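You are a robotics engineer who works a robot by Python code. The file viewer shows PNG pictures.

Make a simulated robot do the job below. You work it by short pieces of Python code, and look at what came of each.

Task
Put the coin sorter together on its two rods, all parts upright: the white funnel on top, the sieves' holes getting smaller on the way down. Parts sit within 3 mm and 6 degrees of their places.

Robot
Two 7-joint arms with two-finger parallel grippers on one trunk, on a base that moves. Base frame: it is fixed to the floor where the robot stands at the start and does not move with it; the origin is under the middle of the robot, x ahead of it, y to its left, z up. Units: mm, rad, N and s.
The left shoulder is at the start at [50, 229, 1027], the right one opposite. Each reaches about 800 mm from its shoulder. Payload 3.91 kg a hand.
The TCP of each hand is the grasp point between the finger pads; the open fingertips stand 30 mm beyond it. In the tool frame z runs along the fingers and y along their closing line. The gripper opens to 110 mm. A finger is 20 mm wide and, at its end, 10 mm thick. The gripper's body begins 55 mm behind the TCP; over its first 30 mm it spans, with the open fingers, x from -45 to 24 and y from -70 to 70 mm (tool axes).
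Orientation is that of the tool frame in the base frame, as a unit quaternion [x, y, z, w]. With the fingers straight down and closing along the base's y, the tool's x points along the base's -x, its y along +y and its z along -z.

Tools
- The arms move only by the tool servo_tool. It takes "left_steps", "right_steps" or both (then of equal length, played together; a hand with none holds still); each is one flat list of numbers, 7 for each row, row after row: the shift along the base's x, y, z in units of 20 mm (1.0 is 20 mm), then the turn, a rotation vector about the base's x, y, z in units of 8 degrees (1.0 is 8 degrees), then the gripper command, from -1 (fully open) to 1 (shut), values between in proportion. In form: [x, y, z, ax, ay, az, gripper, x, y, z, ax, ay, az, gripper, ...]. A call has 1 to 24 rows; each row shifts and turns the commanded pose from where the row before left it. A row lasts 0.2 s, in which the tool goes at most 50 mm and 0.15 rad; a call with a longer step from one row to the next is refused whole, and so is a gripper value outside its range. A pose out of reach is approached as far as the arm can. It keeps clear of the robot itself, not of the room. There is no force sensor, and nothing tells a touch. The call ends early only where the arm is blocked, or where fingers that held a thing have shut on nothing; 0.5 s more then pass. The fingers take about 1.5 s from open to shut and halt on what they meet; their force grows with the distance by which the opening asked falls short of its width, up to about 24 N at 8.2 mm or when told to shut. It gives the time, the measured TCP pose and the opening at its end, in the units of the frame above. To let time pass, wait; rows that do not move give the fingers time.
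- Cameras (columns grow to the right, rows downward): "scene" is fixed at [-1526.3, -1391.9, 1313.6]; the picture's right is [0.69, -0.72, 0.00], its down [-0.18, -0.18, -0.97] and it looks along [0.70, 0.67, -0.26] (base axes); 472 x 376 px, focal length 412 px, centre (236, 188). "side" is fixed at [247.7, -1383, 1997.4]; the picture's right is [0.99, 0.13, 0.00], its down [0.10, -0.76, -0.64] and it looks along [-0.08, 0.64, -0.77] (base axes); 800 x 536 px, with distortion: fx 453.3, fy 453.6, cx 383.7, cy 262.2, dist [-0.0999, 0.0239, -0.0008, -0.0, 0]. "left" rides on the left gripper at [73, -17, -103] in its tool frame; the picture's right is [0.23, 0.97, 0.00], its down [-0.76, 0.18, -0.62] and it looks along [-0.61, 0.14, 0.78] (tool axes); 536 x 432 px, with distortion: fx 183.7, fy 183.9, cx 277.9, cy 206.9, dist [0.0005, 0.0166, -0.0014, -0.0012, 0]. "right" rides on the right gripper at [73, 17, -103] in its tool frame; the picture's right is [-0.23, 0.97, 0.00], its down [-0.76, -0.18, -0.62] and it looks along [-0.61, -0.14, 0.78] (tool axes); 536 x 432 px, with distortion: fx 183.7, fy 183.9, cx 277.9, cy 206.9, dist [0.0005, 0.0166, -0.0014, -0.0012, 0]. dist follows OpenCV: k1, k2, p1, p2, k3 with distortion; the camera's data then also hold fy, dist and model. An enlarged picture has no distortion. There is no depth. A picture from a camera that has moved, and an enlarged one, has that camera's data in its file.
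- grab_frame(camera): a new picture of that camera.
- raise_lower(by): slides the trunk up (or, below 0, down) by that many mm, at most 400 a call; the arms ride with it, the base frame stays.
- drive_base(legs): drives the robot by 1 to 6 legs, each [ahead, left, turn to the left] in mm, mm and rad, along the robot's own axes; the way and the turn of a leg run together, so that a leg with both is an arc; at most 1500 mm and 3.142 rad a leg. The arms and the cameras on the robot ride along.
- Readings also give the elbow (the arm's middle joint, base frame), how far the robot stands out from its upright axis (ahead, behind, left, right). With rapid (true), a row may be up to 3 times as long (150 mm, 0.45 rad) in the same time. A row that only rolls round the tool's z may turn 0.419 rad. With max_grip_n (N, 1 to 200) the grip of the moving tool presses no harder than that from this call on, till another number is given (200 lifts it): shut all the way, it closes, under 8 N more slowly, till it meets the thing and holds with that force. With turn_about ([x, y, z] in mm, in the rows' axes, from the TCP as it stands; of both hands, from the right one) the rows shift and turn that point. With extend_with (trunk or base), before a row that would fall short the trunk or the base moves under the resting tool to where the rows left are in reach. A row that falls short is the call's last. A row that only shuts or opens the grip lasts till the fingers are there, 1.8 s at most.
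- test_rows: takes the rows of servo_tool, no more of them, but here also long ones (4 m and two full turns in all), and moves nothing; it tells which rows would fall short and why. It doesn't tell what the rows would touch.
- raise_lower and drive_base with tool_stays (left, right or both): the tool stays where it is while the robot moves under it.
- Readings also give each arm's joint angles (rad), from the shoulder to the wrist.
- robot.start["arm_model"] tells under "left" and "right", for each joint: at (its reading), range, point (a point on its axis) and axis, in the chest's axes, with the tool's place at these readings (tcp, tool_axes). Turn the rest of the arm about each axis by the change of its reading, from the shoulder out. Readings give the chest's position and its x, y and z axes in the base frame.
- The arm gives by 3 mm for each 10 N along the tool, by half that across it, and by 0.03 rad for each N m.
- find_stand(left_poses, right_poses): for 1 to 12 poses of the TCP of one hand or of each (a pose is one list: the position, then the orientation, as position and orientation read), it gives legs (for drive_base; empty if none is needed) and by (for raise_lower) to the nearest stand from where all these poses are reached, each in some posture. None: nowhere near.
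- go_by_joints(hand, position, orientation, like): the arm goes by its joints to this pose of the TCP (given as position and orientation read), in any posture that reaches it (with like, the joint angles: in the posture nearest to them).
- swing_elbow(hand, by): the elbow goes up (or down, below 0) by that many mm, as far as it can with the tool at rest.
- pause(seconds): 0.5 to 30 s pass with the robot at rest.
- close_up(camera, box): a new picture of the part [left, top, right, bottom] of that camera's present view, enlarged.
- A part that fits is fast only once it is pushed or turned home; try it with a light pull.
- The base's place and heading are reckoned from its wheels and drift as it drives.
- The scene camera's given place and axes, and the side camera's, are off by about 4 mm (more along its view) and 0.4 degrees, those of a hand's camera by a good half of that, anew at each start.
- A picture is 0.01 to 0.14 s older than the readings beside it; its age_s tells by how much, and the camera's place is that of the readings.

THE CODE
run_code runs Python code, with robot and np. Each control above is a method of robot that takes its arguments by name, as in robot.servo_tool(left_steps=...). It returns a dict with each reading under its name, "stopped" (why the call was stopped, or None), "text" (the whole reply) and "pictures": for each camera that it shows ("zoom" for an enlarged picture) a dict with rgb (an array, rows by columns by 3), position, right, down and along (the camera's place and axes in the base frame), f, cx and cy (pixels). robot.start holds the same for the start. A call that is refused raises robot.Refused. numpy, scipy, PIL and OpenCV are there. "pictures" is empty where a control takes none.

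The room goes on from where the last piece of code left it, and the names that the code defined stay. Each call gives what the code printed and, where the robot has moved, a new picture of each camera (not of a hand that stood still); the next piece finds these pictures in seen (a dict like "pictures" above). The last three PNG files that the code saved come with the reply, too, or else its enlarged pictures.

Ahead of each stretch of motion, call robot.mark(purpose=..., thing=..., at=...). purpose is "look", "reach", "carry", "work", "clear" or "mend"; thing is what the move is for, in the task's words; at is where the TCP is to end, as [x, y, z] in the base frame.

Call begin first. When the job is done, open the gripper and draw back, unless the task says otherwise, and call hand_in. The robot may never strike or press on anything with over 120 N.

Request:
begin()

```text
The code runs in /workdir/runs/start0.
clock: 0.0
left_position: [415.9, -23.5, 1119.6]
left_orientation: [0.0, 1.0, 0.0, 0.0]
left_finger_gap: 109.9
left_joint angles: [2.058, 0.065, -1.3, 1.197, -1.189, 2.002, -1.857]
left_elbow: [322.3, 229.2, 1176.9]
right_position: [324.4, -355.2, 1112.3]
right_orientation: [0.0, 1.0, 0.001, 0.0]
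right_finger_gap: 110.0
right_joint angles: [2.869, 1.127, -2.213, 1.806, -0.949, 2.011, -2.496]
right_elbow: [100.1, -503.2, 1165.9]
trunk travel left (down, up): [-247.0, 256.0]
robot x, y, heading: [1.6, 2.9, -0.001]
stands out: [461.0, 295.0, 297.0, 572.0]
chest position: [-0.0, 1.0, 1026.1]
chest axes: [[1.0, 0.0, 0.0], [0.0, 1.0, 0.0], [0.0, 0.0, 1.0]]
at 0 s; pictures: scene, right, left, side
```

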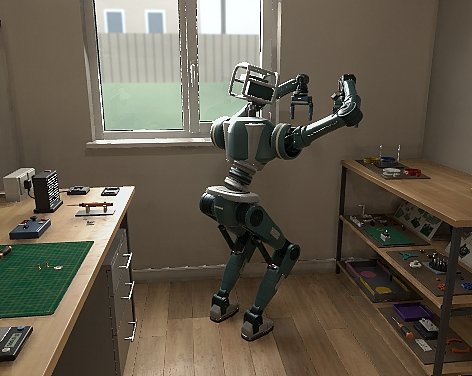

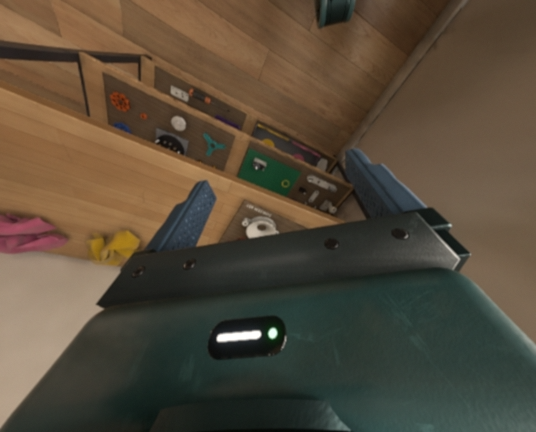

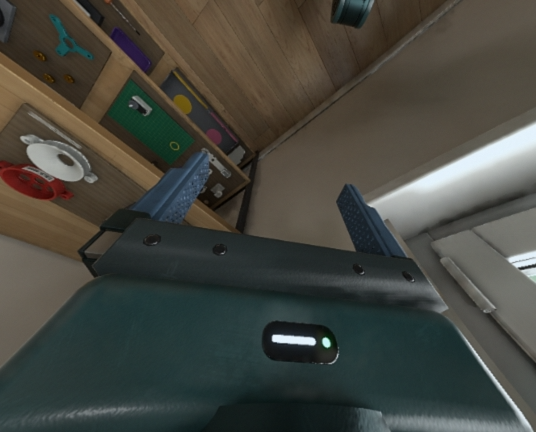

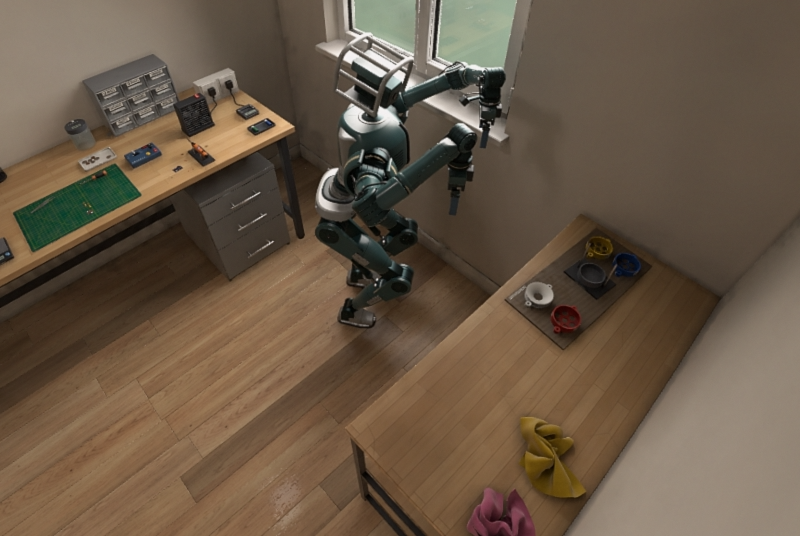

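```python
import json
from PIL import Image
print({k:(v if k not in('pictures','text') else None) for k,v in robot.start.items()})
r=robot.close_up(camera="side",box=[495,220,665,360])
print({k:v for k,v in r['pictures']['zoom'].items() if k!='rgb'}, r['pictures']['zoom']['rgb'].shape)
Z1=r['pictures']['zoom']
r=robot.close_up(camera="scene",box=[345,130,440,200])
Z2=r['pictures']['zoom']
print({k:v for k,v in Z2.items() if k!='rgb'}, Z2['rgb'].shape)
r=robot.close_up(camera="left",box=[0,100,140,230])
Z3=r['pictures']['zoom']
```

```text
{'stopped': None, 'text': None, 'clock': 0.0, 'left_position': [415.9, -23.5, 1119.6], 'left_orientation': [0.0, 1.0, 0.0, 0.0], 'left_finger_gap': 109.9, 'left_joint angles': [2.058, 0.065, -1.3, 1.197, -1.189, 2.002, -1.857], 'left_elbow': [322.3, 229.2, 1176.9], 'right_position': [324.4, -355.2, 1112.3], 'right_orientation': [0.0, 1.0, 0.001, 0.0], 'right_finger_gap': 110.0, 'right_joint angles': [2.869, 1.127, -2.213, 1.806, -0.949, 2.011, -2.496], 'right_elbow': [100.1, -503.2, 1165.9], 'trunk travel left (down, up)': [-247.0, 256.0], 'robot x, y, heading': [1.6, 2.9, -0.001], 'stands out': [461.0, 295.0, 297.0, 572.0], 'chest position': [-0.0, 1.0, 1026.1], 'chest axes': [[1.0, 0.0, 0.0], [0.0, 1.0, 0.0], [0.0, 0.0, 1.0]], 'pictures': None, 'arm_model': {'left': {'at': [2.05827, 0.06475, -1.30079, 1.19712, -1.18909, 2.00102, -1.85703], 'range': [[-1.15192, 2.96706], [-0.40143, 2.56563], [-2.56563, 2.56563], [0.03491, 2.51327], [-2.86234, 2.86234], [-2.00713, 2.00713], [-3.00197, 3.00197]], 'point': [[50.0, 164.6, 0.0], [50.0, 229.0, 0.0], [132.0, 235.0, 43.5], [321.9, 229.8, 150.2], [363.5, 154.3, 197.0], [415.9, -23.5, 282.1], [415.9, -23.5, 227.1]], 'axis': [[0.0, -1.0, 0.0], [-0.4684, 0.0, 0.8835], [-0.8817, -0.0647, -0.4674],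 [0.4667, -0.2661, -0.8434], [-0.2568, 0.8718, -0.4171], [0.9593, 0.2825, 0.0], [0.0, 0.0, 1.0]], 'slides': [False, False, False, False, False, False, False], 'tcp': [415.9, -23.5, 92.1], 'tool_axes': [[-1.0, -0.0002, 0.0], [-0.0002, 1.0, 0.0], [0.0, 0.0, -1.0]]}, 'right': {'at': [2.87019, 1.12836, -2.21378, 1.80642, -0.95033, 2.00992, -2.49652], 'range': [[-1.15192, 2.96706], [-0.40143, 2.56563], [-2.56563, 2.56563], [0.03491, 2.51327], [-2.86234, 2.86234], [-2.00713, 2.00713], [-3.00197, 3.00197]], 'point': [[50.0, -164.6, 0.0], [50.0, -229.0, 0.0], [60.7, -313.0, 38.4], [101.0, -502.3, 138.6], [176.3, -466.0, 189.9], [323.9, -355.0, 276.6], [323.9, -355.0, 221.6]], 'axis': [[0.0, -1.0, 0.0], [0.9634, 0.0, -0.2681], [0.1148, -0.9037, 0.4125], [-0.6257, 0.2567, 0.7366], [0.7234, 0.5441, 0.4249], [-0.6012, 0.7991, 0.0002], [-0.0003, 0.0, -1.0]], 'slides': [False, False, False, False, False, False, False], 'tcp': [323.8, -355.0, 86.6], 'tool_axes': [[-1.0, 0.0002, 0.0003], [0.0002, 1.0, 0.0], [-0.0003, 0.0, -1.0]]}}}
{'position': array([  247.7, -1383. ,  1997.4]), 'right': array([0.9918, 0.128 , 0.    ]), 'down': array([ 0.0981, -0.7596, -0.6429]), 'along': array([-0.0823,  0.6376, -0.7659]), 'f': 1669.7, 'cx': -347.2, 'cy': 160.9, 'age_s': 0.089} (538, 800, 3)
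{'position': array([-1526.3, -1391.9,  1313.6]), 'right': array([ 0.6924, -0.7215,  0.    ]), 'down': array([-0.1847, -0.1772, -0.9667]), 'along': array([ 0.6975,  0.6694, -0.2559]), 'f': 2044.6, 'cx': -541.6, 'cy': 302.3, 'age_s': 0.112} (376, 472, 3)
at 0 s; pictures: 002_zoom.png, 003_zoom.png, 004_zoom.png
```

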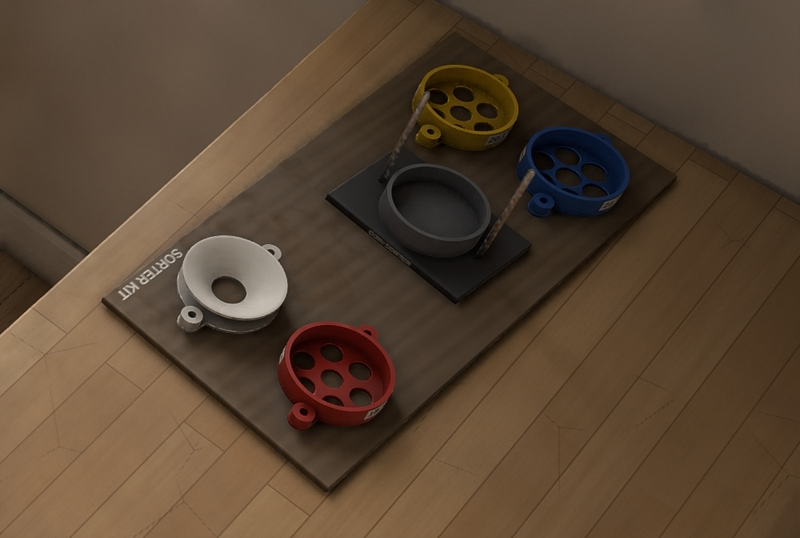

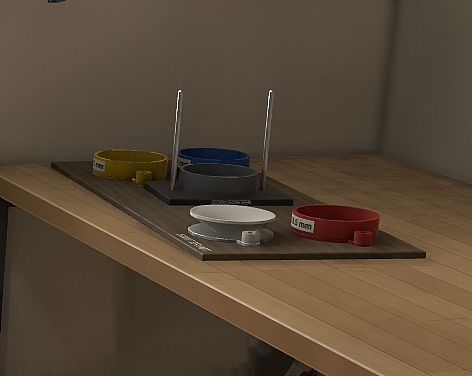

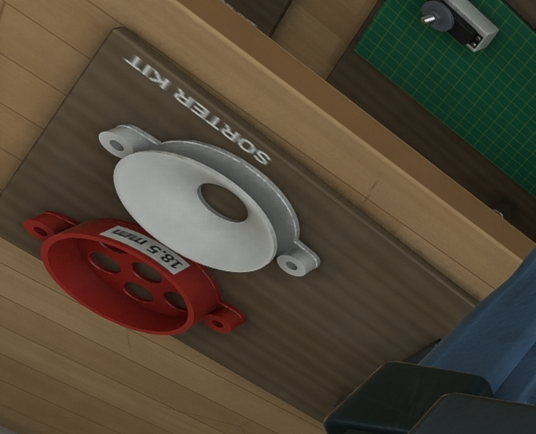

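```python
def cu(cam,box):
    return robot.close_up(camera=cam,box=box)['pictures']['zoom']
S1=cu("side",[570,228,650,298])
S2=cu("side",[515,272,595,342])
S3=cu("side",[555,245,635,305])
```

```text
at 0 s; pictures: 005_zoom.png, 006_zoom.png, 007_zoom.png
```

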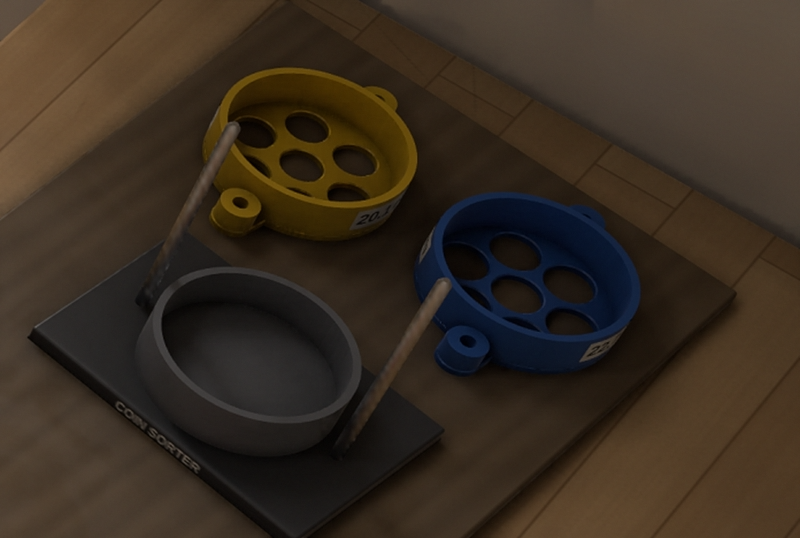

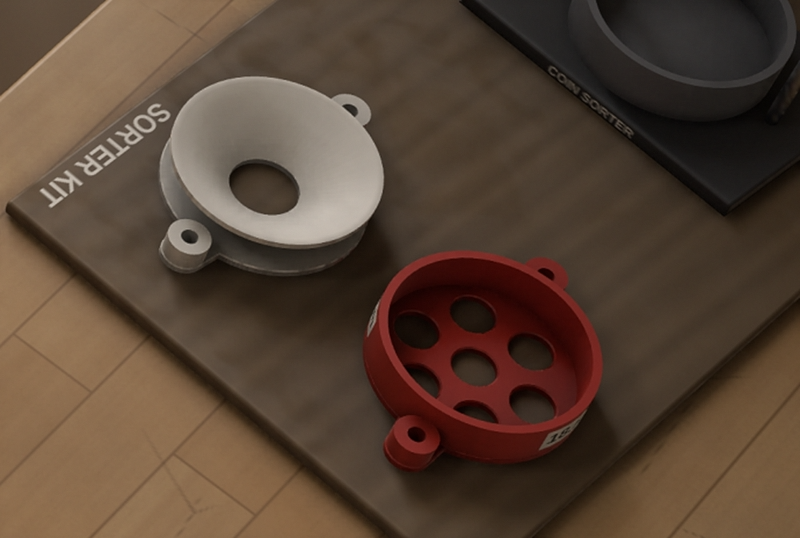

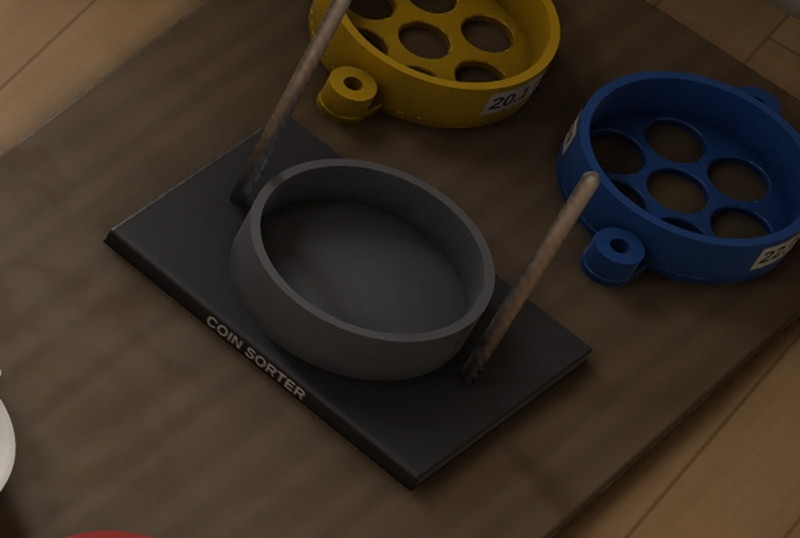

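```python
C1=cu("scene",[358,143,408,175])
C2=cu("scene",[378,158,428,188])
C3=cu("scene",[360,152,385,172])
```

```text
at 0 s; pictures: 008_zoom.png, 009_zoom.png, 010_zoom.png
```

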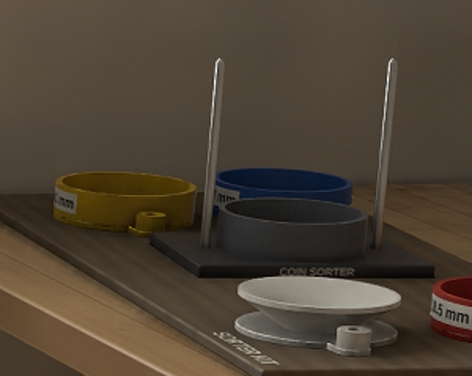

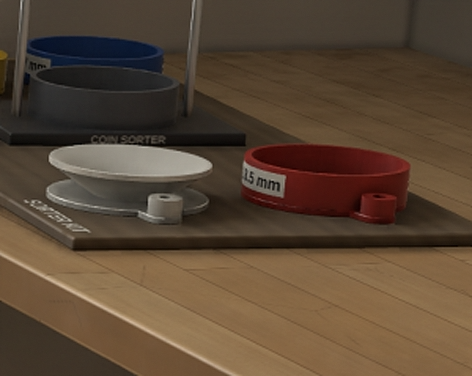

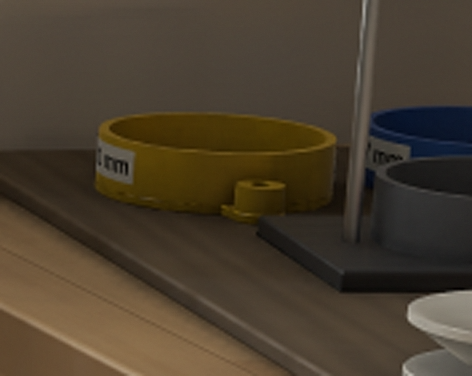

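```python
def ray(P,u,v):
    d=np.array(P['along'])+np.array(P['right'])*(u-P['cx'])/P['f']+np.array(P['down'])*(v-P['cy'])/P.get('fy',P['f'])
    return np.array(P['position'],float),d/np.linalg.norm(d)
def tri(*obs):
    A=np.zeros((3,3));b=np.zeros(3);R=[]
    for P,u,v in obs:
        o,d=ray(P,u,v);M=np.eye(3)-np.outer(d,d);A+=M;b+=M@o;R.append((o,d))
    x=np.linalg.solve(A,b)
    return x.round(1),[round(float(np.linalg.norm(np.cross(x-o,d))),1) for o,d in R]
def onz(P,u,v,z):
    o,d=ray(P,u,v);return (o+d*(z-o[2])/d[2]).round(1)
def proj(P,X):
    X=np.atleast_2d(X)-np.array(P['position'])
    z=X@np.array(P['along'])
    return np.stack([P['cx']+P['f']*(X@np.array(P['right']))/z,P['cy']+P.get('fy',P['f'])*(X@np.array(P['down']))/z],-1)
print('rodA top',tri((S1,234,125),(C1,220,60)))
print('rodB top',tri((S1,445,281),(C1,393,60)))
print('rodA base',tri((S1,146,301),(C1,206,247)))
print('rodB base',tri((S1,341,451),(C1,377,248)))
print('yellow lug',tri((S1,240,202),(C1,152,214)))
print('white lug',tri((S2,189,236),(C2,165,197),(Z3,116,145)))
print('white lug2',tri((S2,350,110),(Z3,291,265)))
print('red lug',tri((S2,416,434),(C2,379,197),(Z3,41,230)))
print('red lug2',tri((S2,547,274),(Z3,219,323)))
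print('mat corner',tri((S2,7,206),(C2,74,238),(Z3,114,28)))
print('base corner',tri((S3,108,234),(C1,199,266)))
print('base corner',tri((S3,414,481),(C1,435,266)))
```

```text
rodA top (array([ 781. , -349.3,  941.5]), [3.7, 3.7])
rodB top (array([ 851.4, -427.6,  942.1]), [4.0, 4.0])
rodA base (array([ 783.2, -349.6,  823.6]), [4.4, 4.4])
rodB base (array([ 854.1, -427.1,  824.1]), [5.5, 5.5])
yellow lug (array([ 832.1, -289.5,  829.7]), [4.6, 4.6])
white lug (array([ 602.6, -518.6,  823. ]), [4.6, 6.3, 4.0])
white lug2 (array([ 674.9, -437.6,  821.9]), [1.1, 1.1])
red lug (array([ 685.7, -605.4,  822.7]), [4.9, 6.9, 4.3])
red lug2 (array([ 747.2, -513.9,  821.2]), [0.9, 0.9])
mat corner (array([ 531.2, -499.7,  807.3]), [4.0, 6.3, 4.6])
base corner (array([ 730.5, -370.9,  821.9]), [3.2, 3.2])
base corner (array([ 825.2, -476.7,  823.2]), [3.9, 3.9])
at 0 s; pictures: none, as the robot has not moved
```

```python
import cv2
SP=robot.start['pictures']
print({k:v for k,v in SP['side'].items() if k!='rgb'})
print({k:v for k,v in SP['left'].items() if k!='rgb'})
def und(P,u,v):
    if 'dist' in P and P['dist'] is not None:
        K=np.array([[P['f'],0,P['cx']],[0,P['fy'],P['cy']],[0,0,1.]])
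        q=cv2.undistortPointsIter(np.array([[[u,v]]],float),K,np.array(P['dist'],float),None,K,(3,100,1e-9))[0,0] if hasattr(cv2,'undistortPointsIter') else cv2.undistortPoints(np.array([[[u,v]]],float),K,np.array(P['dist'],float),None,None,K)[0,0]
        return q
    return u,v
def onzd(P,u,v,z): return onz(P,*und(P,u,v),z)
pts={'bench FL':(581,214),'bench FR':(347,428),'bench BL':(721,298)}
B={k:onzd(SP['side'],*p,803) for k,p in pts.items()}
print(B)
d=B['bench FL']-B['bench FR'];print(np.degrees(np.arctan2(d[1],d[0])))
d=B['bench BL']-B['bench FL'];print(np.degrees(np.arctan2(d[1],d[0])))
for n,p in {'m1':(102,299),'m2':(455,30),'m3':(676,176),'m4':(329,488)}.items(): print(n,onz(Z1,*p,807))
print('wall floor',onzd(SP['side'],420,240,0),onzd(SP['side'],495,293,0),onzd(SP['side'],303,157,0))
print('sill',tri((SP['side'],*und(SP['side'],316,47)),(SP['scene'],86,144)))
for z in(900,950,1000): print(onzd(SP['side'],500,142,z),onzd(SP['side'],509,135,z))
W=cu("side",[420,40,560,170])
W2=cu("scene",[260,120,472,376])
```

```text
{'position': array([  247.7, -1383. ,  1997.4]), 'right': array([0.9918, 0.128 , 0.    ]), 'down': array([ 0.0981, -0.7596, -0.6429]), 'along': array([-0.0823,  0.6376, -0.7659]), 'f': 453.3, 'cx': 383.7, 'cy': 262.2, 'fy': 453.6, 'dist': array([-0.0999,  0.0239, -0.0008, -0.    ,  0.    ]), 'model': 'radial', 'age_s': 0.089}
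{'position': array([ 343.7,  -40.5, 1221.6]), 'right': array([-2.271e-01,  9.739e-01, -6.000e-04]), 'down': array([0.7614, 0.1779, 0.6234]), 'along': array([ 0.6073,  0.1411, -0.7819]), 'f': 183.7, 'cx': 277.9, 'cy': 206.9, 'fy': 183.9, 'dist': array([ 0.0005,  0.0166, -0.0014, -0.0012,  0.    ]), 'model': 'radial', 'age_s': 0.084}
{'bench FL': array([843.6, -50.8, 803. ]), 'bench FR': array([  96.2, -972.4,  803. ]), 'bench BL': array([1275.4, -400.4,  803. ])}
50.95860761674095
-38.99481096205969
m1 [ 527.7 -497.6  807. ]
m2 [ 890.8 -120.8  807. ]
m3 [1059.6 -289.1  807. ]
m4 [ 699.6 -661.4  807. ]
wall floor [227.  480.2   0. ] [665.8 139.4   0. ] [-671.3 1187.3    0. ]
sill (array([-404.8,  903.7,  945.9]), [0.3, 0.3])
[523.6 234.8 900. ] [564.1 291.7 900. ]
[511.1 161.1 950. ] [549.7 215.4 950. ]
[ 498.5   87.4 1000. ] [ 535.3  139.1 1000. ]
at 0 s; pictures: 011_zoom.png, 012_zoom.png
```

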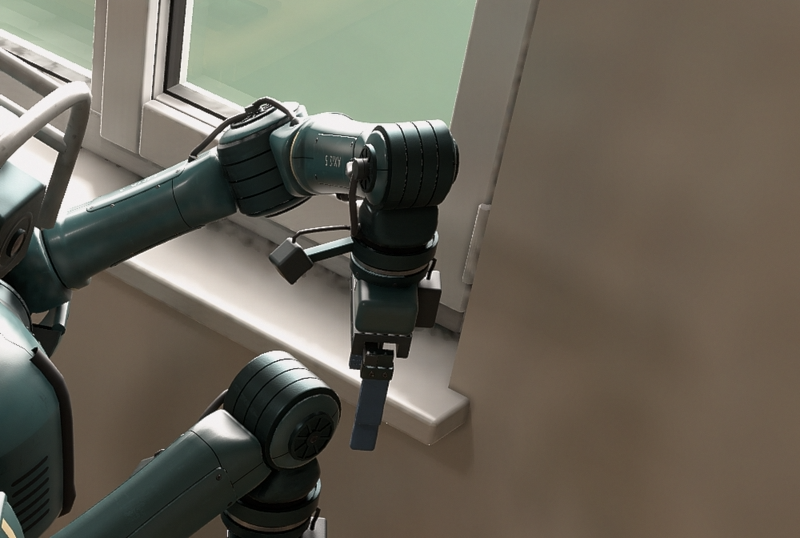

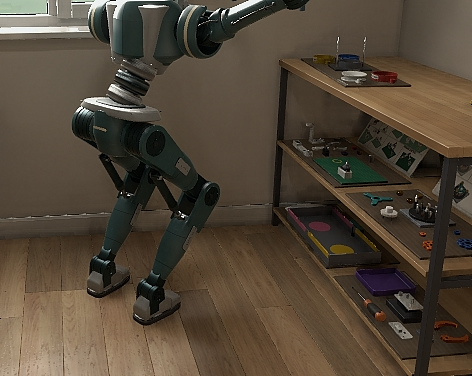

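```python
from scipy.spatial.transform import Rotation as Rot
from scipy.optimize import least_squares
print('knee R',tri((SP['side'],*und(SP['side'],400,284)),(SP['scene'],289,256)))
print('toe R',onzd(SP['side'],375,322,0),onz(SP['scene'],273,330,0))
L={}
for n,P,p1,p2 in [('yellow',S1,(240,202),(378,100)),('blue',S1,(468,341),(581,218)),('white',S2,(189,236),(350,110)),('red',S2,(416,434),(547,274))]:
    a,b=onz(P,*p1,821),onz(P,*p2,821);d=b-a
    L[n]=((a+b)/2,np.degrees(np.arctan2(d[1],d[0])))
    print(n,L[n],np.linalg.norm(d))
AM=robot.start['arm_model']['left']
def fk(q):
    T=np.eye(4);out=[]
    for i in range(7):
        ax=np.array(AM['axis'][i]);p=np.array(AM['point'][i]);R=Rot.from_rotvec(ax/np.linalg.norm(ax)*(q[i]-AM['at'][i])).as_matrix()
        out.append((T@np.r_[p,1])[:3])
        M=np.eye(4);M[:3,:3]=R;M[:3,3]=p-R@p;T=T@M
    return (T@np.r_[AM['tcp'],1])[:3],T[:3,:3]@np.array(AM['tool_axes']).T,out
def Rdown(yawx):
    c,s=np.cos(np.radians(yawx)),np.sin(np.radians(yawx))
    return np.array([[c,s,0],[s,-c,0],[0,0,-1.]])
def ik(p,R,q0):
    lo,hi=np.array(AM['range']).T
    def f(q):
        a,b,_=fk(q);return np.r_[a-p,200*Rot.from_matrix(b@R.T).as_rotvec(),1*(q-q0)]
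    s=least_squares(f,np.clip(q0,lo+1e-3,hi-1e-3),bounds=(lo,hi));return s.x,np.linalg.norm(s.fun[:6])
h=np.radians(-39);Rh=Rot.from_euler('z',h).as_matrix()
st=Rh@np.array([385,-90,0]);print(st)
q=np.array(AM['at'])
for n,p,y in [('red',np.r_[L['red'][0][:2],845],L['red'][1]+180),('over',[817,-388,1000],312),('place',[817,-388,887],312),('yellow',np.r_[L['yellow'][0][:2],845],L['yellow'][1]+180),('over',[817,-388,1000],312),('blue',np.r_[L['blue'][0][:2],845],L['blue'][1]+180),('blue up',np.r_[L['blue'][0][:2],1000],L['blue'][1]+180),('over',[817,-388,1000],312),('white',np.r_[L['white'][0][:2],840],L['white'][1]+180)]:
    pc=Rh.T@(np.array(p)-st)-[0,0,1026]
    q,e=ik(pc,Rh.T@Rdown(y),q);print(n,pc.round(),q.round(2),round(e,2),fk(q)[2][3].round())
```

```text
knee R (array([ 164.2, -164.2,  386.6]), [4.6, 4.6])
toe R [  40.1 -127.5    0. ] [  24.7 -181.     0. ]
yellow (array([ 874.8 , -237.75,  821.  ]), np.float64(44.50575536919471)) 106.56495671654919
blue (array([ 957.7, -306. ,  821. ]), np.float64(50.66496337848715)) 106.01811166022526
white (array([ 636.85, -475.75,  821.  ]), np.float64(45.760855399260926)) 106.49967136099522
red (array([ 714.55, -557.5 ,  821.  ]), np.float64(53.62245075412343)) 107.06395285062105
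[ 242.56235997 -312.23148709    0.        ]
red [ 521.  106. -181.] [ 1.61  0.45 -1.6   1.43 -1.53  1.56 -0.54] 0.01 [338. 345.  11.]
over [494. 303. -26.] [ 1.91  0.88 -1.55  1.47 -1.37  1.87  0.47] 0.01 [251. 454.  72.]
place [ 494.  303. -139.] [ 1.73  0.95 -1.63  1.6  -1.48  1.64  0.5 ] 0.0 [245. 469.  30.]
yellow [ 444.  456. -181.] [ 1.67  1.3  -1.67  1.59 -1.54  1.57 -1.39] 0.01 [151. 523.   8.]
over [494. 303. -26.] [ 1.98  0.87 -1.66  1.47 -1.33  1.82  0.46] 0.01 [247. 454.  85.]
blue [ 552.  455. -181.] [ 1.68  0.92 -1.74  1.03 -1.47  1.53 -1.48] 0.02 [251. 465.  19.]
blue up [552. 455. -26.] [ 1.95  0.81 -1.72  0.83 -1.47  1.84 -1.56] 0.0 [263. 440.  82.]
over [494. 303. -26.] [ 2.07  0.87 -1.79  1.47 -1.27  1.77  0.44] 0.02 [241. 452. 100.]
white [ 409.  121. -186.] [ 1.77  0.65 -1.79  1.95 -1.46  1.42 -0.38] 0.01 [305. 400.  47.]
at 0 s; pictures: none, as the robot has not moved
```

```python
st=Rh@np.array([385,-110,0]);th=h
V=np.array([[np.sin(th)/th,-(1-np.cos(th))/th],[(1-np.cos(th))/th,np.sin(th)/th]])
leg=np.linalg.solve(V,st[:2]);print(st,leg)
end=st+Rh@np.array([415.9,-23.5,1119.6])
robot.mark(purpose="reach",thing="red sieve (18.5 mm holes)",at=end.round(1).tolist())
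r=robot.drive_base(legs=[[float(leg[0]),float(leg[1]),float(th)]])
print(r['text']);last=r
```

```text
[ 229.97595215 -327.77440631    0.        ] [ 332.5816692  -236.75030264]
clock: 2.8
left_position: [545.2, -596.9, 1119.9]
left_orientation: [0.319, 0.948, 0.0, 0.0]
left_finger_gap: 109.9
left_joint angles: [2.058, 0.065, -1.3, 1.197, -1.189, 2.002, -1.857]
left_elbow: [625.2, -339.7, 1178.4]
right_position: [271.8, -806.0, 1113.3]
right_orientation: [0.32, 0.947, 0.0, 0.0]
right_finger_gap: 110.0
right_joint angles: [2.869, 1.127, -2.213, 1.806, -0.949, 2.011, -2.496]
right_elbow: [6.1, -787.0, 1161.8]
trunk travel left (down, up): [-247.0, 256.0]
robot x, y, heading: [228.2, -326.2, -0.65]
stands out: [461.0, 295.0, 298.0, 572.0]
chest position: [230.3, -327.8, 1026.2]
chest axes: [[0.7959, -0.6054, 0.0002], [0.6054, 0.7959, -0.0004], [0.0001, 0.0004, 1.0]]
at 3 s; pictures: scene, right, left, side
```

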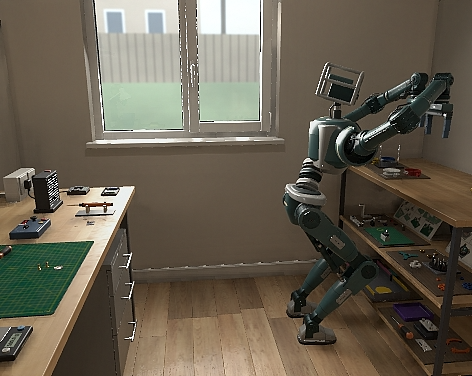

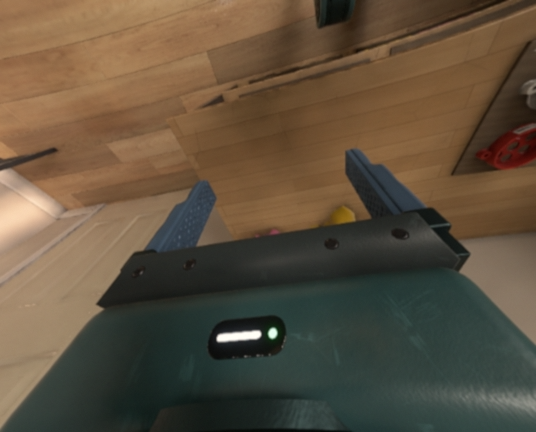

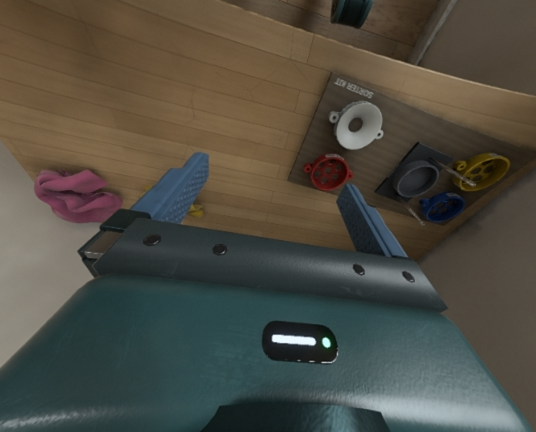

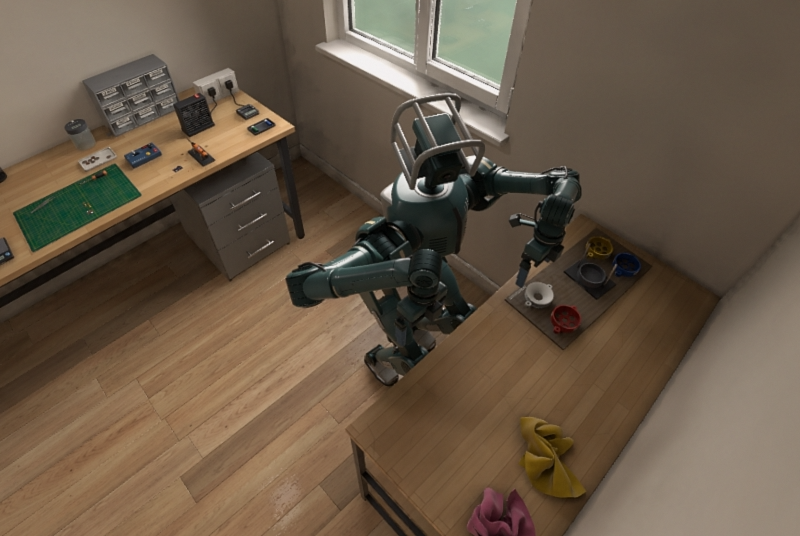

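```python
def pose(r): return np.array(r['left_position'],float),Rot.from_quat(r['left_orientation']).as_matrix()
def hcu(box):
    r=robot.close_up(camera='left',box=[int(x) for x in box]);P=r['pictures']['zoom'];return P
r=robot.grab_frame(camera='left');print(r['text']);F1=r['pictures']['left'];print({k:v for k,v in F1.items() if k!='rgb'})
A1=hcu([285,90,410,195]);A2=hcu([372,132,515,232])
print({k:v for k,v in A1.items() if k!='rgb'})
print({k:v for k,v in A2.items() if k!='rgb'})
print({k:v for k,v in seen['left'].items() if k!='rgb'})
```

```text
taken
{'position': array([ 479. , -566.8, 1221.7]), 'right': array([ 0.4095,  0.9124, -0.0011]), 'down': array([ 0.7139, -0.3197,  0.6231]), 'along': array([ 0.5681, -0.2559, -0.7822]), 'f': 183.7, 'cx': 277.9, 'cy': 206.9, 'fy': 183.9, 'dist': array([ 0.0005,  0.0166, -0.0014, -0.0012,  0.    ]), 'model': 'radial', 'age_s': 0.111}
{'position': array([ 479. , -566.8, 1221.7]), 'right': array([ 0.4095,  0.9124, -0.0011]), 'down': array([ 0.7139, -0.3197,  0.6231]), 'along': array([ 0.5681, -0.2559, -0.7822]), 'f': 762.9, 'cx': -20.6, 'cy': 482.4, 'age_s': 0.111}
{'position': array([ 479. , -566.8, 1221.7]), 'right': array([ 0.4095,  0.9124, -0.0011]), 'down': array([ 0.7139, -0.3197,  0.6231]), 'along': array([ 0.5681, -0.2559, -0.7822]), 'f': 730.4, 'cx': -373.5, 'cy': 314.9, 'age_s': 0.111}
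{'position': array([ 479. , -566.8, 1221.7]), 'right': array([ 0.4095,  0.9124, -0.0011]), 'down': array([ 0.7139, -0.3197,  0.6231]), 'along': array([ 0.5681, -0.2559, -0.7822]), 'f': 183.7, 'cx': 277.9, 'cy': 206.9, 'fy': 183.9, 'dist': array([ 0.0005,  0.0166, -0.0014, -0.0012,  0.    ]), 'model': 'radial', 'age_s': 0.111}
at 3 s; pictures: 016_zoom.png, 017_zoom.png
```

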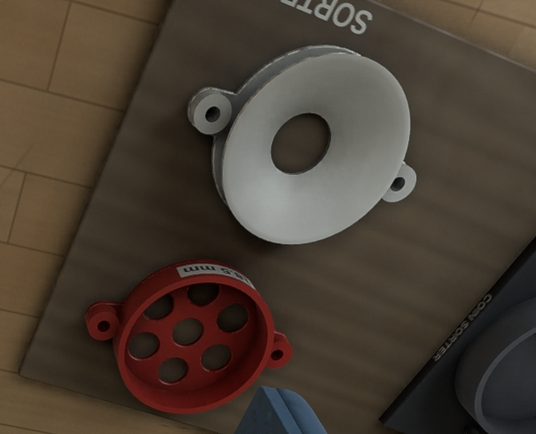

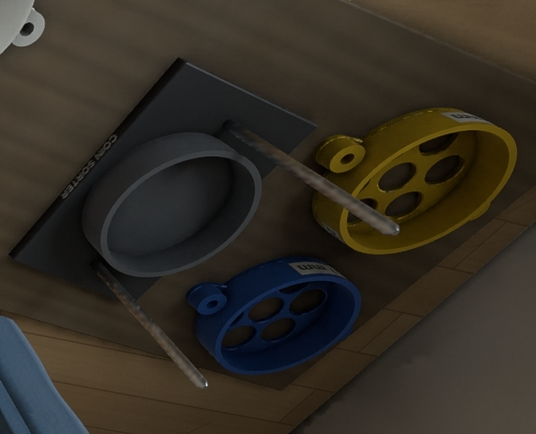

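```python
for n,p1,p2 in [('red',(104,326),(277,355)),('white',(212,114),(397,184))]:
    a,b=onz(A1,*p1,821),onz(A1,*p2,821);d=b-a;print(n,(a+b)/2,np.degrees(np.arctan2(d[1],d[0])),np.linalg.norm(d))
from scipy.interpolate import CubicSpline, PchipInterpolator
def yaw_of(R): return np.degrees(np.arctan2(R[1,0],R[0,0]))%360
def mkrows(p0,R0,ps,Rs,gs):
    rows=[];pp,RR=p0,R0
    for p,R,g in zip(ps,Rs,gs):
        rows+=list((p-pp)/20)+list(np.degrees(Rot.from_matrix(R@RR.T).as_rotvec())/8)+[g];pp,RR=p,R
    return [float(x) for x in rows]
def ease(n):
    w=np.minimum(1,np.minimum(np.arange(n)+.8,n-np.arange(n)-.2)/2.5);return np.cumsum(w)/w.sum()
def line(p0,R0,p1,R1,g,step=35,rstep=0.135,nmin=1):
    rv=Rot.from_matrix(R1@R0.T).as_rotvec();p1=np.array(p1,float)
    for n in range(nmin,25):
        s=ease(n);m=np.diff(np.r_[0,s]).max()
        if m*np.linalg.norm(p1-p0)<=step and m*np.linalg.norm(rv)<=rstep:break
    return mkrows(p0,R0,[p0+(p1-p0)*t for t in s],[Rot.from_rotvec(rv*t).as_matrix()@R0 for t in s],[g]*n)
def show(r):
    p,R=pose(r);print('stopped',r['stopped'],'p',p,'yaw',round(yaw_of(R),2),'z',R[:,2].round(4),'gap',r['left_finger_gap'],'q',r['left_joint angles'],'elbow(a,l,z)',(Rh.T@np.array(r['left_elbow'])).round(),'chest',r['chest position'],r['robot x, y, heading'])
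def go(rows,**k):
    global last
    last=robot.servo_tool(left_steps=rows,**k);show(last);return last
p0,R0=pose(last)
a,b=onz(A1,104,326,821),onz(A1,277,355,821);d=b-a
tgt=np.r_[((a+b)/2)[:2],935];yw=np.degrees(np.arctan2(d[1],d[0]))+180
rows=line(p0,R0,tgt,Rdown(yw),-1)
t=robot.test_rows(left_steps=rows);print(len(rows)//7,t['text'])
if np.linalg.norm(tgt[:2]-L['red'][0][:2])<25:
    robot.mark(purpose="reach",thing="red sieve (18.5 mm holes)",at=[float(tgt[0]),float(tgt[1]),845.])
    go(rows);print(tgt,yw)
```

```text
red [ 724.05 -541.25  821.  ] 55.60557307600128 106.03895510613069
white [ 643.55 -462.2   821.  ] 47.70817482728197 106.25539986278346
14 every row is in reach
stopped None p [ 724.9 -542.6  933.5] yaw 235.54 z [ 2.7e-03 -8.0e-04 -1.0e+00] gap 109.9 q [1.958, 0.456, -1.861, 1.395, -1.211, 1.525, -0.642] elbow(a,l,z) [ 692.  246. 1128.] chest [229.2, -327.8, 1026.3] [228.3, -326.6, -0.65]
[ 724.05 -541.25  935.  ] 235.6055730760013
at 6 s; pictures: scene, left, side
```

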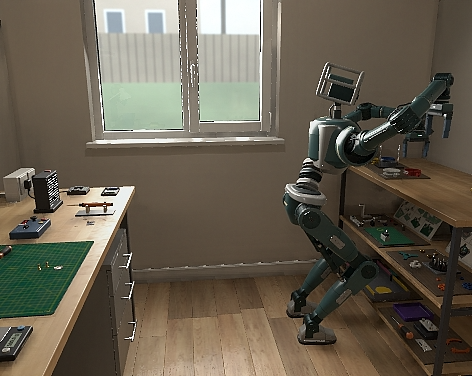

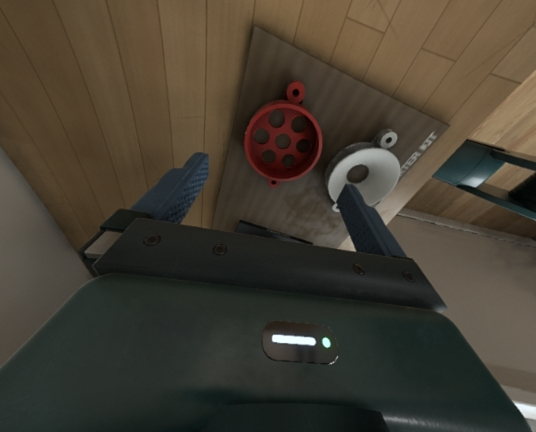

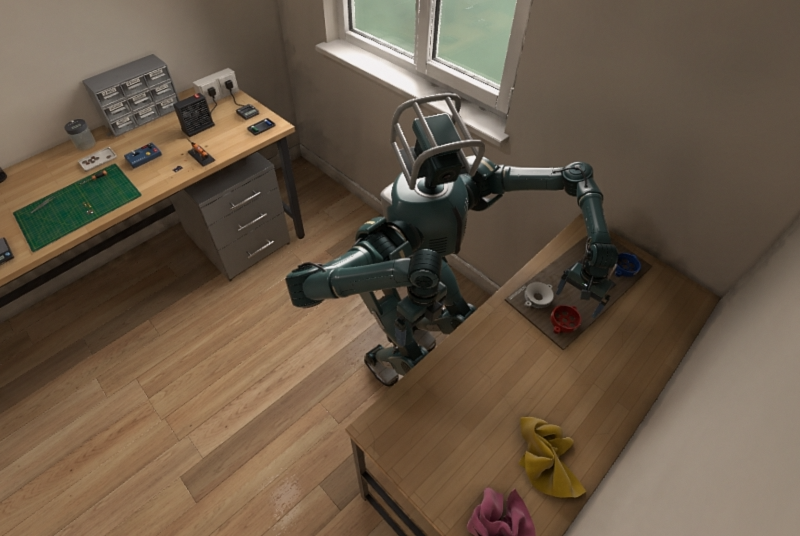

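```python
PB=pose(last);FB=seen['left']
B2=hcu([320,110,450,215]);B3=hcu([215,15,345,120]);B4=hcu([215,165,345,270])
B1=hcu([217,77,357,190]);SB=cu("side",[535,255,635,345]);CB=cu("scene",[380,135,440,185])
```

```text
at 6 s; pictures: 024_zoom.png, 025_zoom.png, 026_zoom.png
```

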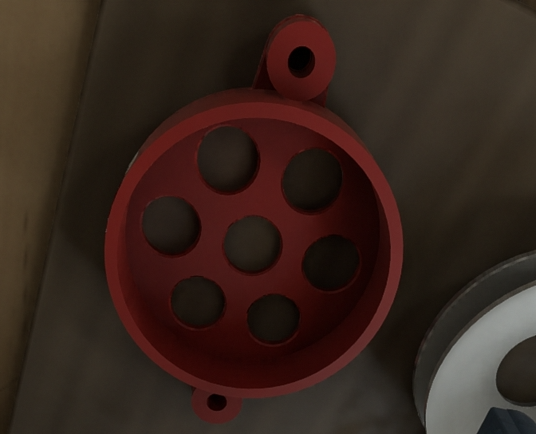

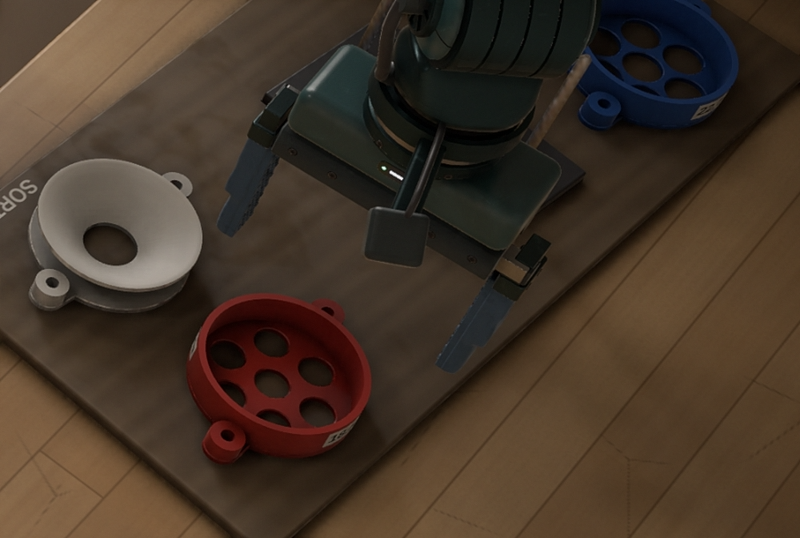

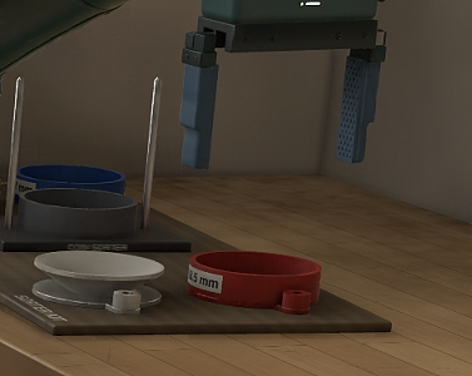

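```python
from scipy.ndimage import map_coordinates, gaussian_filter
print(tri((A1,104,326),(B1,301,62)),tri((A1,277,355),(B1,217,402)),tri((A1,188,332),(B1,252,244)))
def circ(c,r,R=np.eye(3),a0=0,a1=360,n=72):
    t=np.radians(np.linspace(a0,a1,n,endpoint=False));return np.array(c)+(np.c_[np.cos(t),np.sin(t),0*t]*r)@R.T
def snap(P,X,Xn,w=5,sig=1.0):
    """edge points near projected X, searched along the picture normal; Xn = neighbours along the curve"""
    key='_g%g'%sig
    if key not in P: P[key]=gaussian_filter(np.sqrt(P['rgb'].astype(float)+4),(sig,sig,0))
    I=P[key];u=proj(P,X);t=proj(P,Xn)-u;t/=np.linalg.norm(t,axis=1)[:,None];n=np.c_[-t[:,1],t[:,0]]
    s=np.arange(-w-.5,w+.51,.25);pts=u[:,None]+s[None,:,None]*n[:,None]
    v=np.stack([map_coordinates(I[...,c],[pts[...,1],pts[...,0]],order=3,mode='nearest',prefilter=False) for c in range(3)],-1)
    g=np.linalg.norm(v[:,4:]-v[:,:-4],axis=-1);ss=s[2:-2];k=g.argmax(1)
    e=u+ss[k][:,None]*n;H,Wd=I.shape[:2]
    ok=(k>0)&(k<len(ss)-1)&(e[:,0]>2)&(e[:,1]>2)&(e[:,0]<Wd-3)&(e[:,1]<H-3)
    return e,n,g.max(1)*ok
def onzs(P,e,z):
    d=np.array(P['along'])+np.outer((e[:,0]-P['cx'])/P['f'],P['right'])+np.outer((e[:,1]-P['cy'])/P['f'],P['down'])
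    return P['position']+d*((z-P['position'][2])/d[:,2])[:,None]
def fitc(P,c,r,a0=0,a1=360,ws=(4,2.5,2),thr=0.08):
    c=np.array(c,float)
    for w in ws:
        e,n,g=snap(P,circ(c,r,a0=a0,a1=a1),circ(c,r,a0=a0+.5,a1=a1+.5),w);X=onzs(P,e[g>thr],c[2])
        s=least_squares(lambda p:np.hypot(X[:,0]-p[0],X[:,1]-p[1])-p[2],[c[0],c[1],r],loss='cauchy',f_scale=.2);c[:2]=s.x[:2];r=s.x[2]
    return c,r,np.median(abs(s.fun)),len(X)
def c3(P,pts,z):
    X=onzs(P,np.array(pts,float),z);s=least_squares(lambda p:np.hypot(X[:,0]-p[0],X[:,1]-p[1])-p[2],[*X.mean(0)[:2],30]);return np.r_[s.x[:2],z],s.x[2]
def overlay(P,curves,name,sc=2,gain=1.6):
    im=cv2.resize(np.clip(255*(P['rgb']/255.)**(1/gain),0,255).astype(np.uint8),None,fx=sc,fy=sc,interpolation=cv2.INTER_CUBIC)
    for X in curves:
        for u in proj(P,X): cv2.circle(im,tuple(np.round(((u+.5)*sc-.5)*16).astype(int).tolist()),14,(0,255,0),-1,cv2.LINE_AA,4)
    Image.fromarray(im).save(name)
z=832
cB=fitc(B1,*c3(B1,[(105,245),(403,250),(255,102),(250,398)],z));print(cB)
cBi=fitc(B1,*c3(B1,[(118,250),(390,250),(255,117),(250,388)],z));print(cBi)
cAi=fitc(A1,cBi[0],cBi[1],ws=(5,3,2));print(cAi)
print('rim',tri((A1,*proj(A1,cAi[0])[0]),(B1,*proj(B1,cBi[0])[0])))
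cs=[cB,cBi]
for uv in [(301,62),(217,402)]:
    for rr in (3.6,9):
        c=fitc(B1,onz(B1,*uv,821),rr);print(c);cs.append(c)
overlay(B1,[circ(c[0],c[1],n=36) for c in cs],'o1.png')
overlay(A1,[circ(c[0],c[1],n=36) for c in cs],'o2.png')
```

```text
(array([ 691. , -583.9,  827.5]), [0.9, 0.9]) (array([ 748.6, -498.8,  829.1]), [0.1, 0.1]) (array([ 719.9, -541.3,  817.7]), [0.3, 0.3])
(array([ 720.87823618, -538.57936553,  832.        ]), np.float64(43.93093379067526), np.float64(0.028526147652428335), 71)
(array([ 720.87822481, -538.60215173,  832.        ]), np.float64(40.24898492867026), np.float64(0.016680707429657105), 71)
(array([ 720.19664456, -538.60172134,  832.        ]), np.float64(40.981892001161704), np.float64(0.4792276241891251), 44)
rim (array([ 720.9, -538.4,  831. ]), [0.2, 0.2])
(array([ 691.03657394, -582.05738997,  821.        ]), np.float64(3.5472764273112567), np.float64(0.022873132537287733), 72)
(array([ 691.03800228, -582.12829909,  821.        ]), np.float64(9.067104133157152), np.float64(0.03669084158072522), 65)
(array([ 750.91643322, -494.32474494,  821.        ]), np.float64(3.447057285190501), np.float64(0.015118100980671345), 72)
(array([ 750.92658165, -494.40969889,  821.        ]), np.float64(8.97749101922692), np.float64(0.011226374184035492), 53)
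at 6 s; pictures: o1.png, o2.png
```

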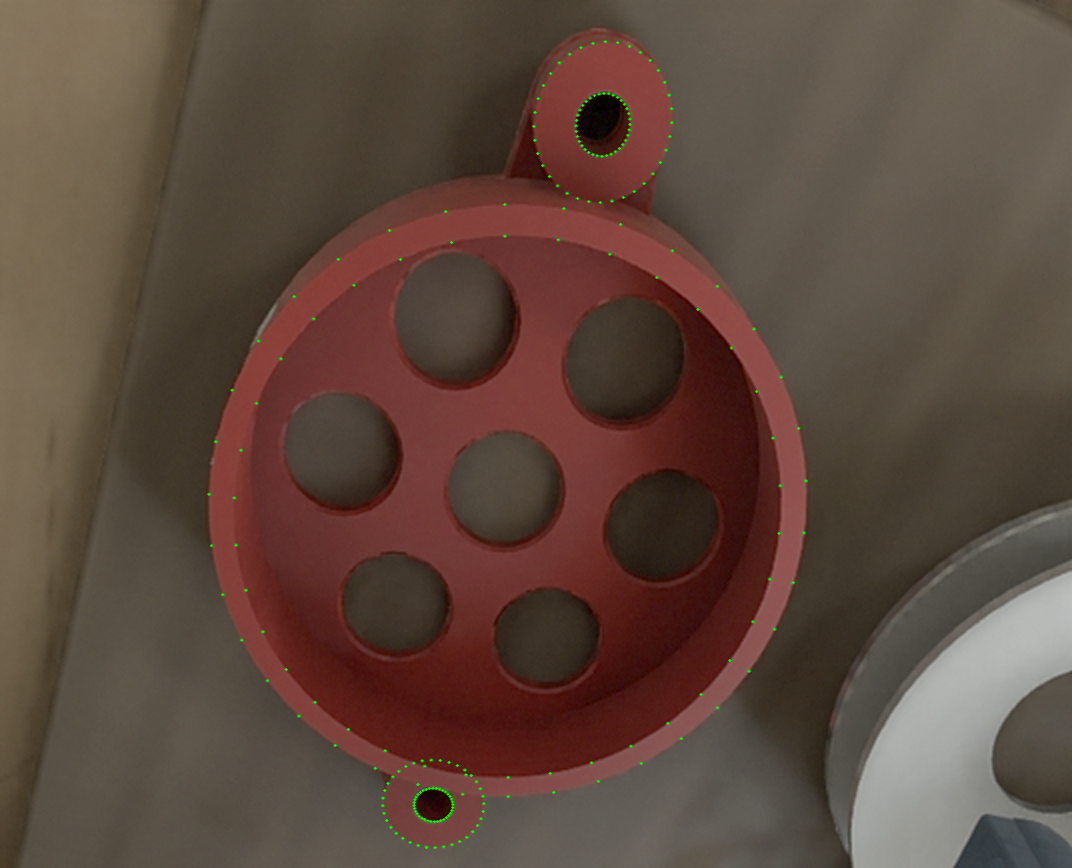

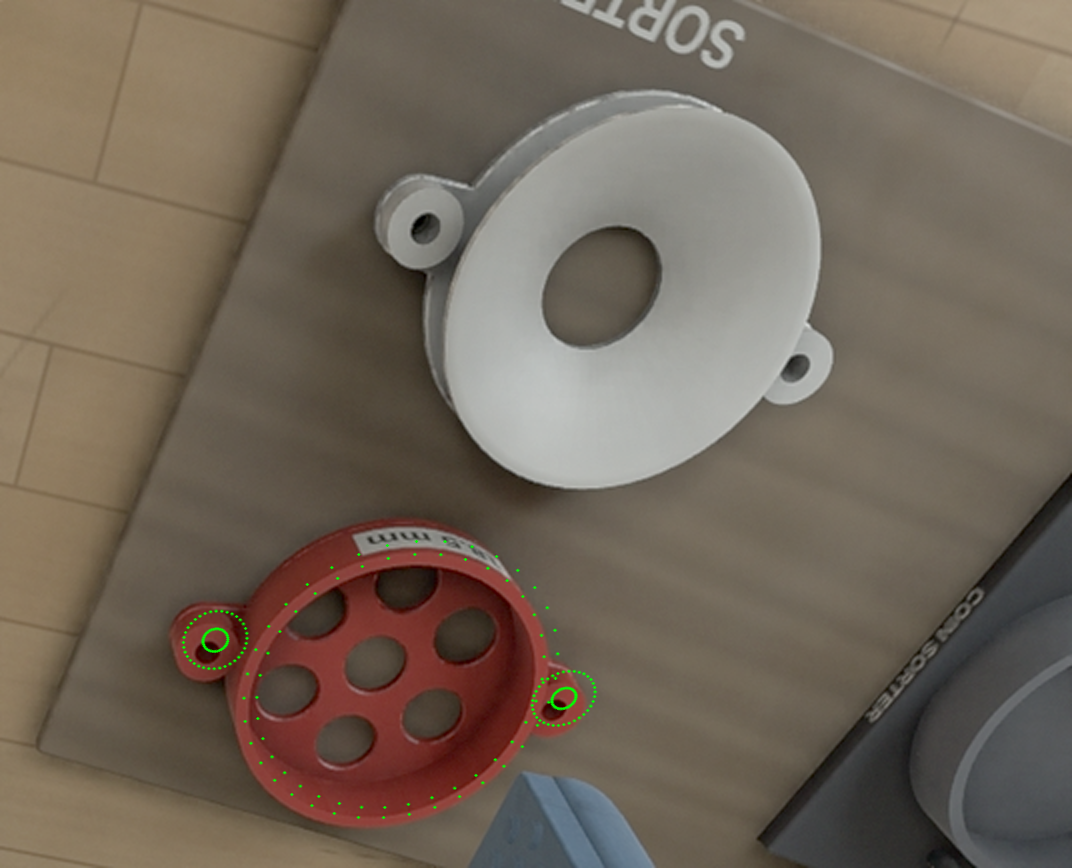

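```python
for uv in [(252,244),(228,159),(312,180),(171,226),(331,262),(198,302),(273,318)]:
    c=fitc(B1,onz(B1,*uv,810),9.25,ws=(3,2));print(c[0].round(2),round(c[1],2),np.linalg.norm(c[0][:2]-[720.95,-538.3]).round(2))
G1=hcu([150,140,240,212]);G2=hcu([310,172,400,244])
Image.fromarray(np.hstack([np.clip(255*(G['rgb']/255.)**(1/1.5),0,255).astype(np.uint8) for G in (G1,G2)])).save('fing.png')
SB2=cu("side",[550,285,610,325]);CB2=cu("scene",[397,138,432,178])
overlay(SB2,[],'o1.png',sc=1);overlay(CB2,[],'o2.png')
p,R=PB
print(R.T@(FB['position']-p),R.T@FB['right'],R.T@FB['down'],R.T@FB['along'])
p,R=p0,R0
print(R.T@(F1['position']-p),R.T@F1['right'],R.T@F1['down'],R.T@F1['along'])
p,R=pose(robot.start);F=SP['left']
print(R.T@(F['position']-p),R.T@F['right'],R.T@F['down'],R.T@F['along'])
PA=(p0,R0)
```

```text
[ 720.71 -538.    810.  ] 9.47 0.39
[ 718.93 -564.17  810.  ] 9.48 25.95
[ 697.52 -549.51  810.  ] 9.39 25.97
[ 742.71 -552.84  810.  ] 9.38 26.17
[ 699.17 -523.34  810.  ] 9.26 26.42
[ 744.77 -526.75  810.  ] 9.3 26.48
[ 723.02 -511.78  810.  ] 9.19 26.6
[  72.91143362  -17.26766868 -103.71485171] [2.26917650e-01 9.73921587e-01 8.79390693e-04] [-0.76229481  0.17824799 -0.62214537] [-0.60615349  0.14045809  0.78293152]
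[  70.92984662  -16.04390408 -101.8       ] [0.22538845 0.97435315 0.0011    ] [-0.76194554  0.17691891 -0.6231    ] [-0.60723542  0.13959789  0.7822    ]
[  72.2  -17.  -102. ] [2.271e-01 9.739e-01 6.000e-04] [-0.7614  0.1779 -0.6234] [-0.6073  0.1411  0.7819]
at 6 s; pictures: fing.png, o1.png, o2.png
```

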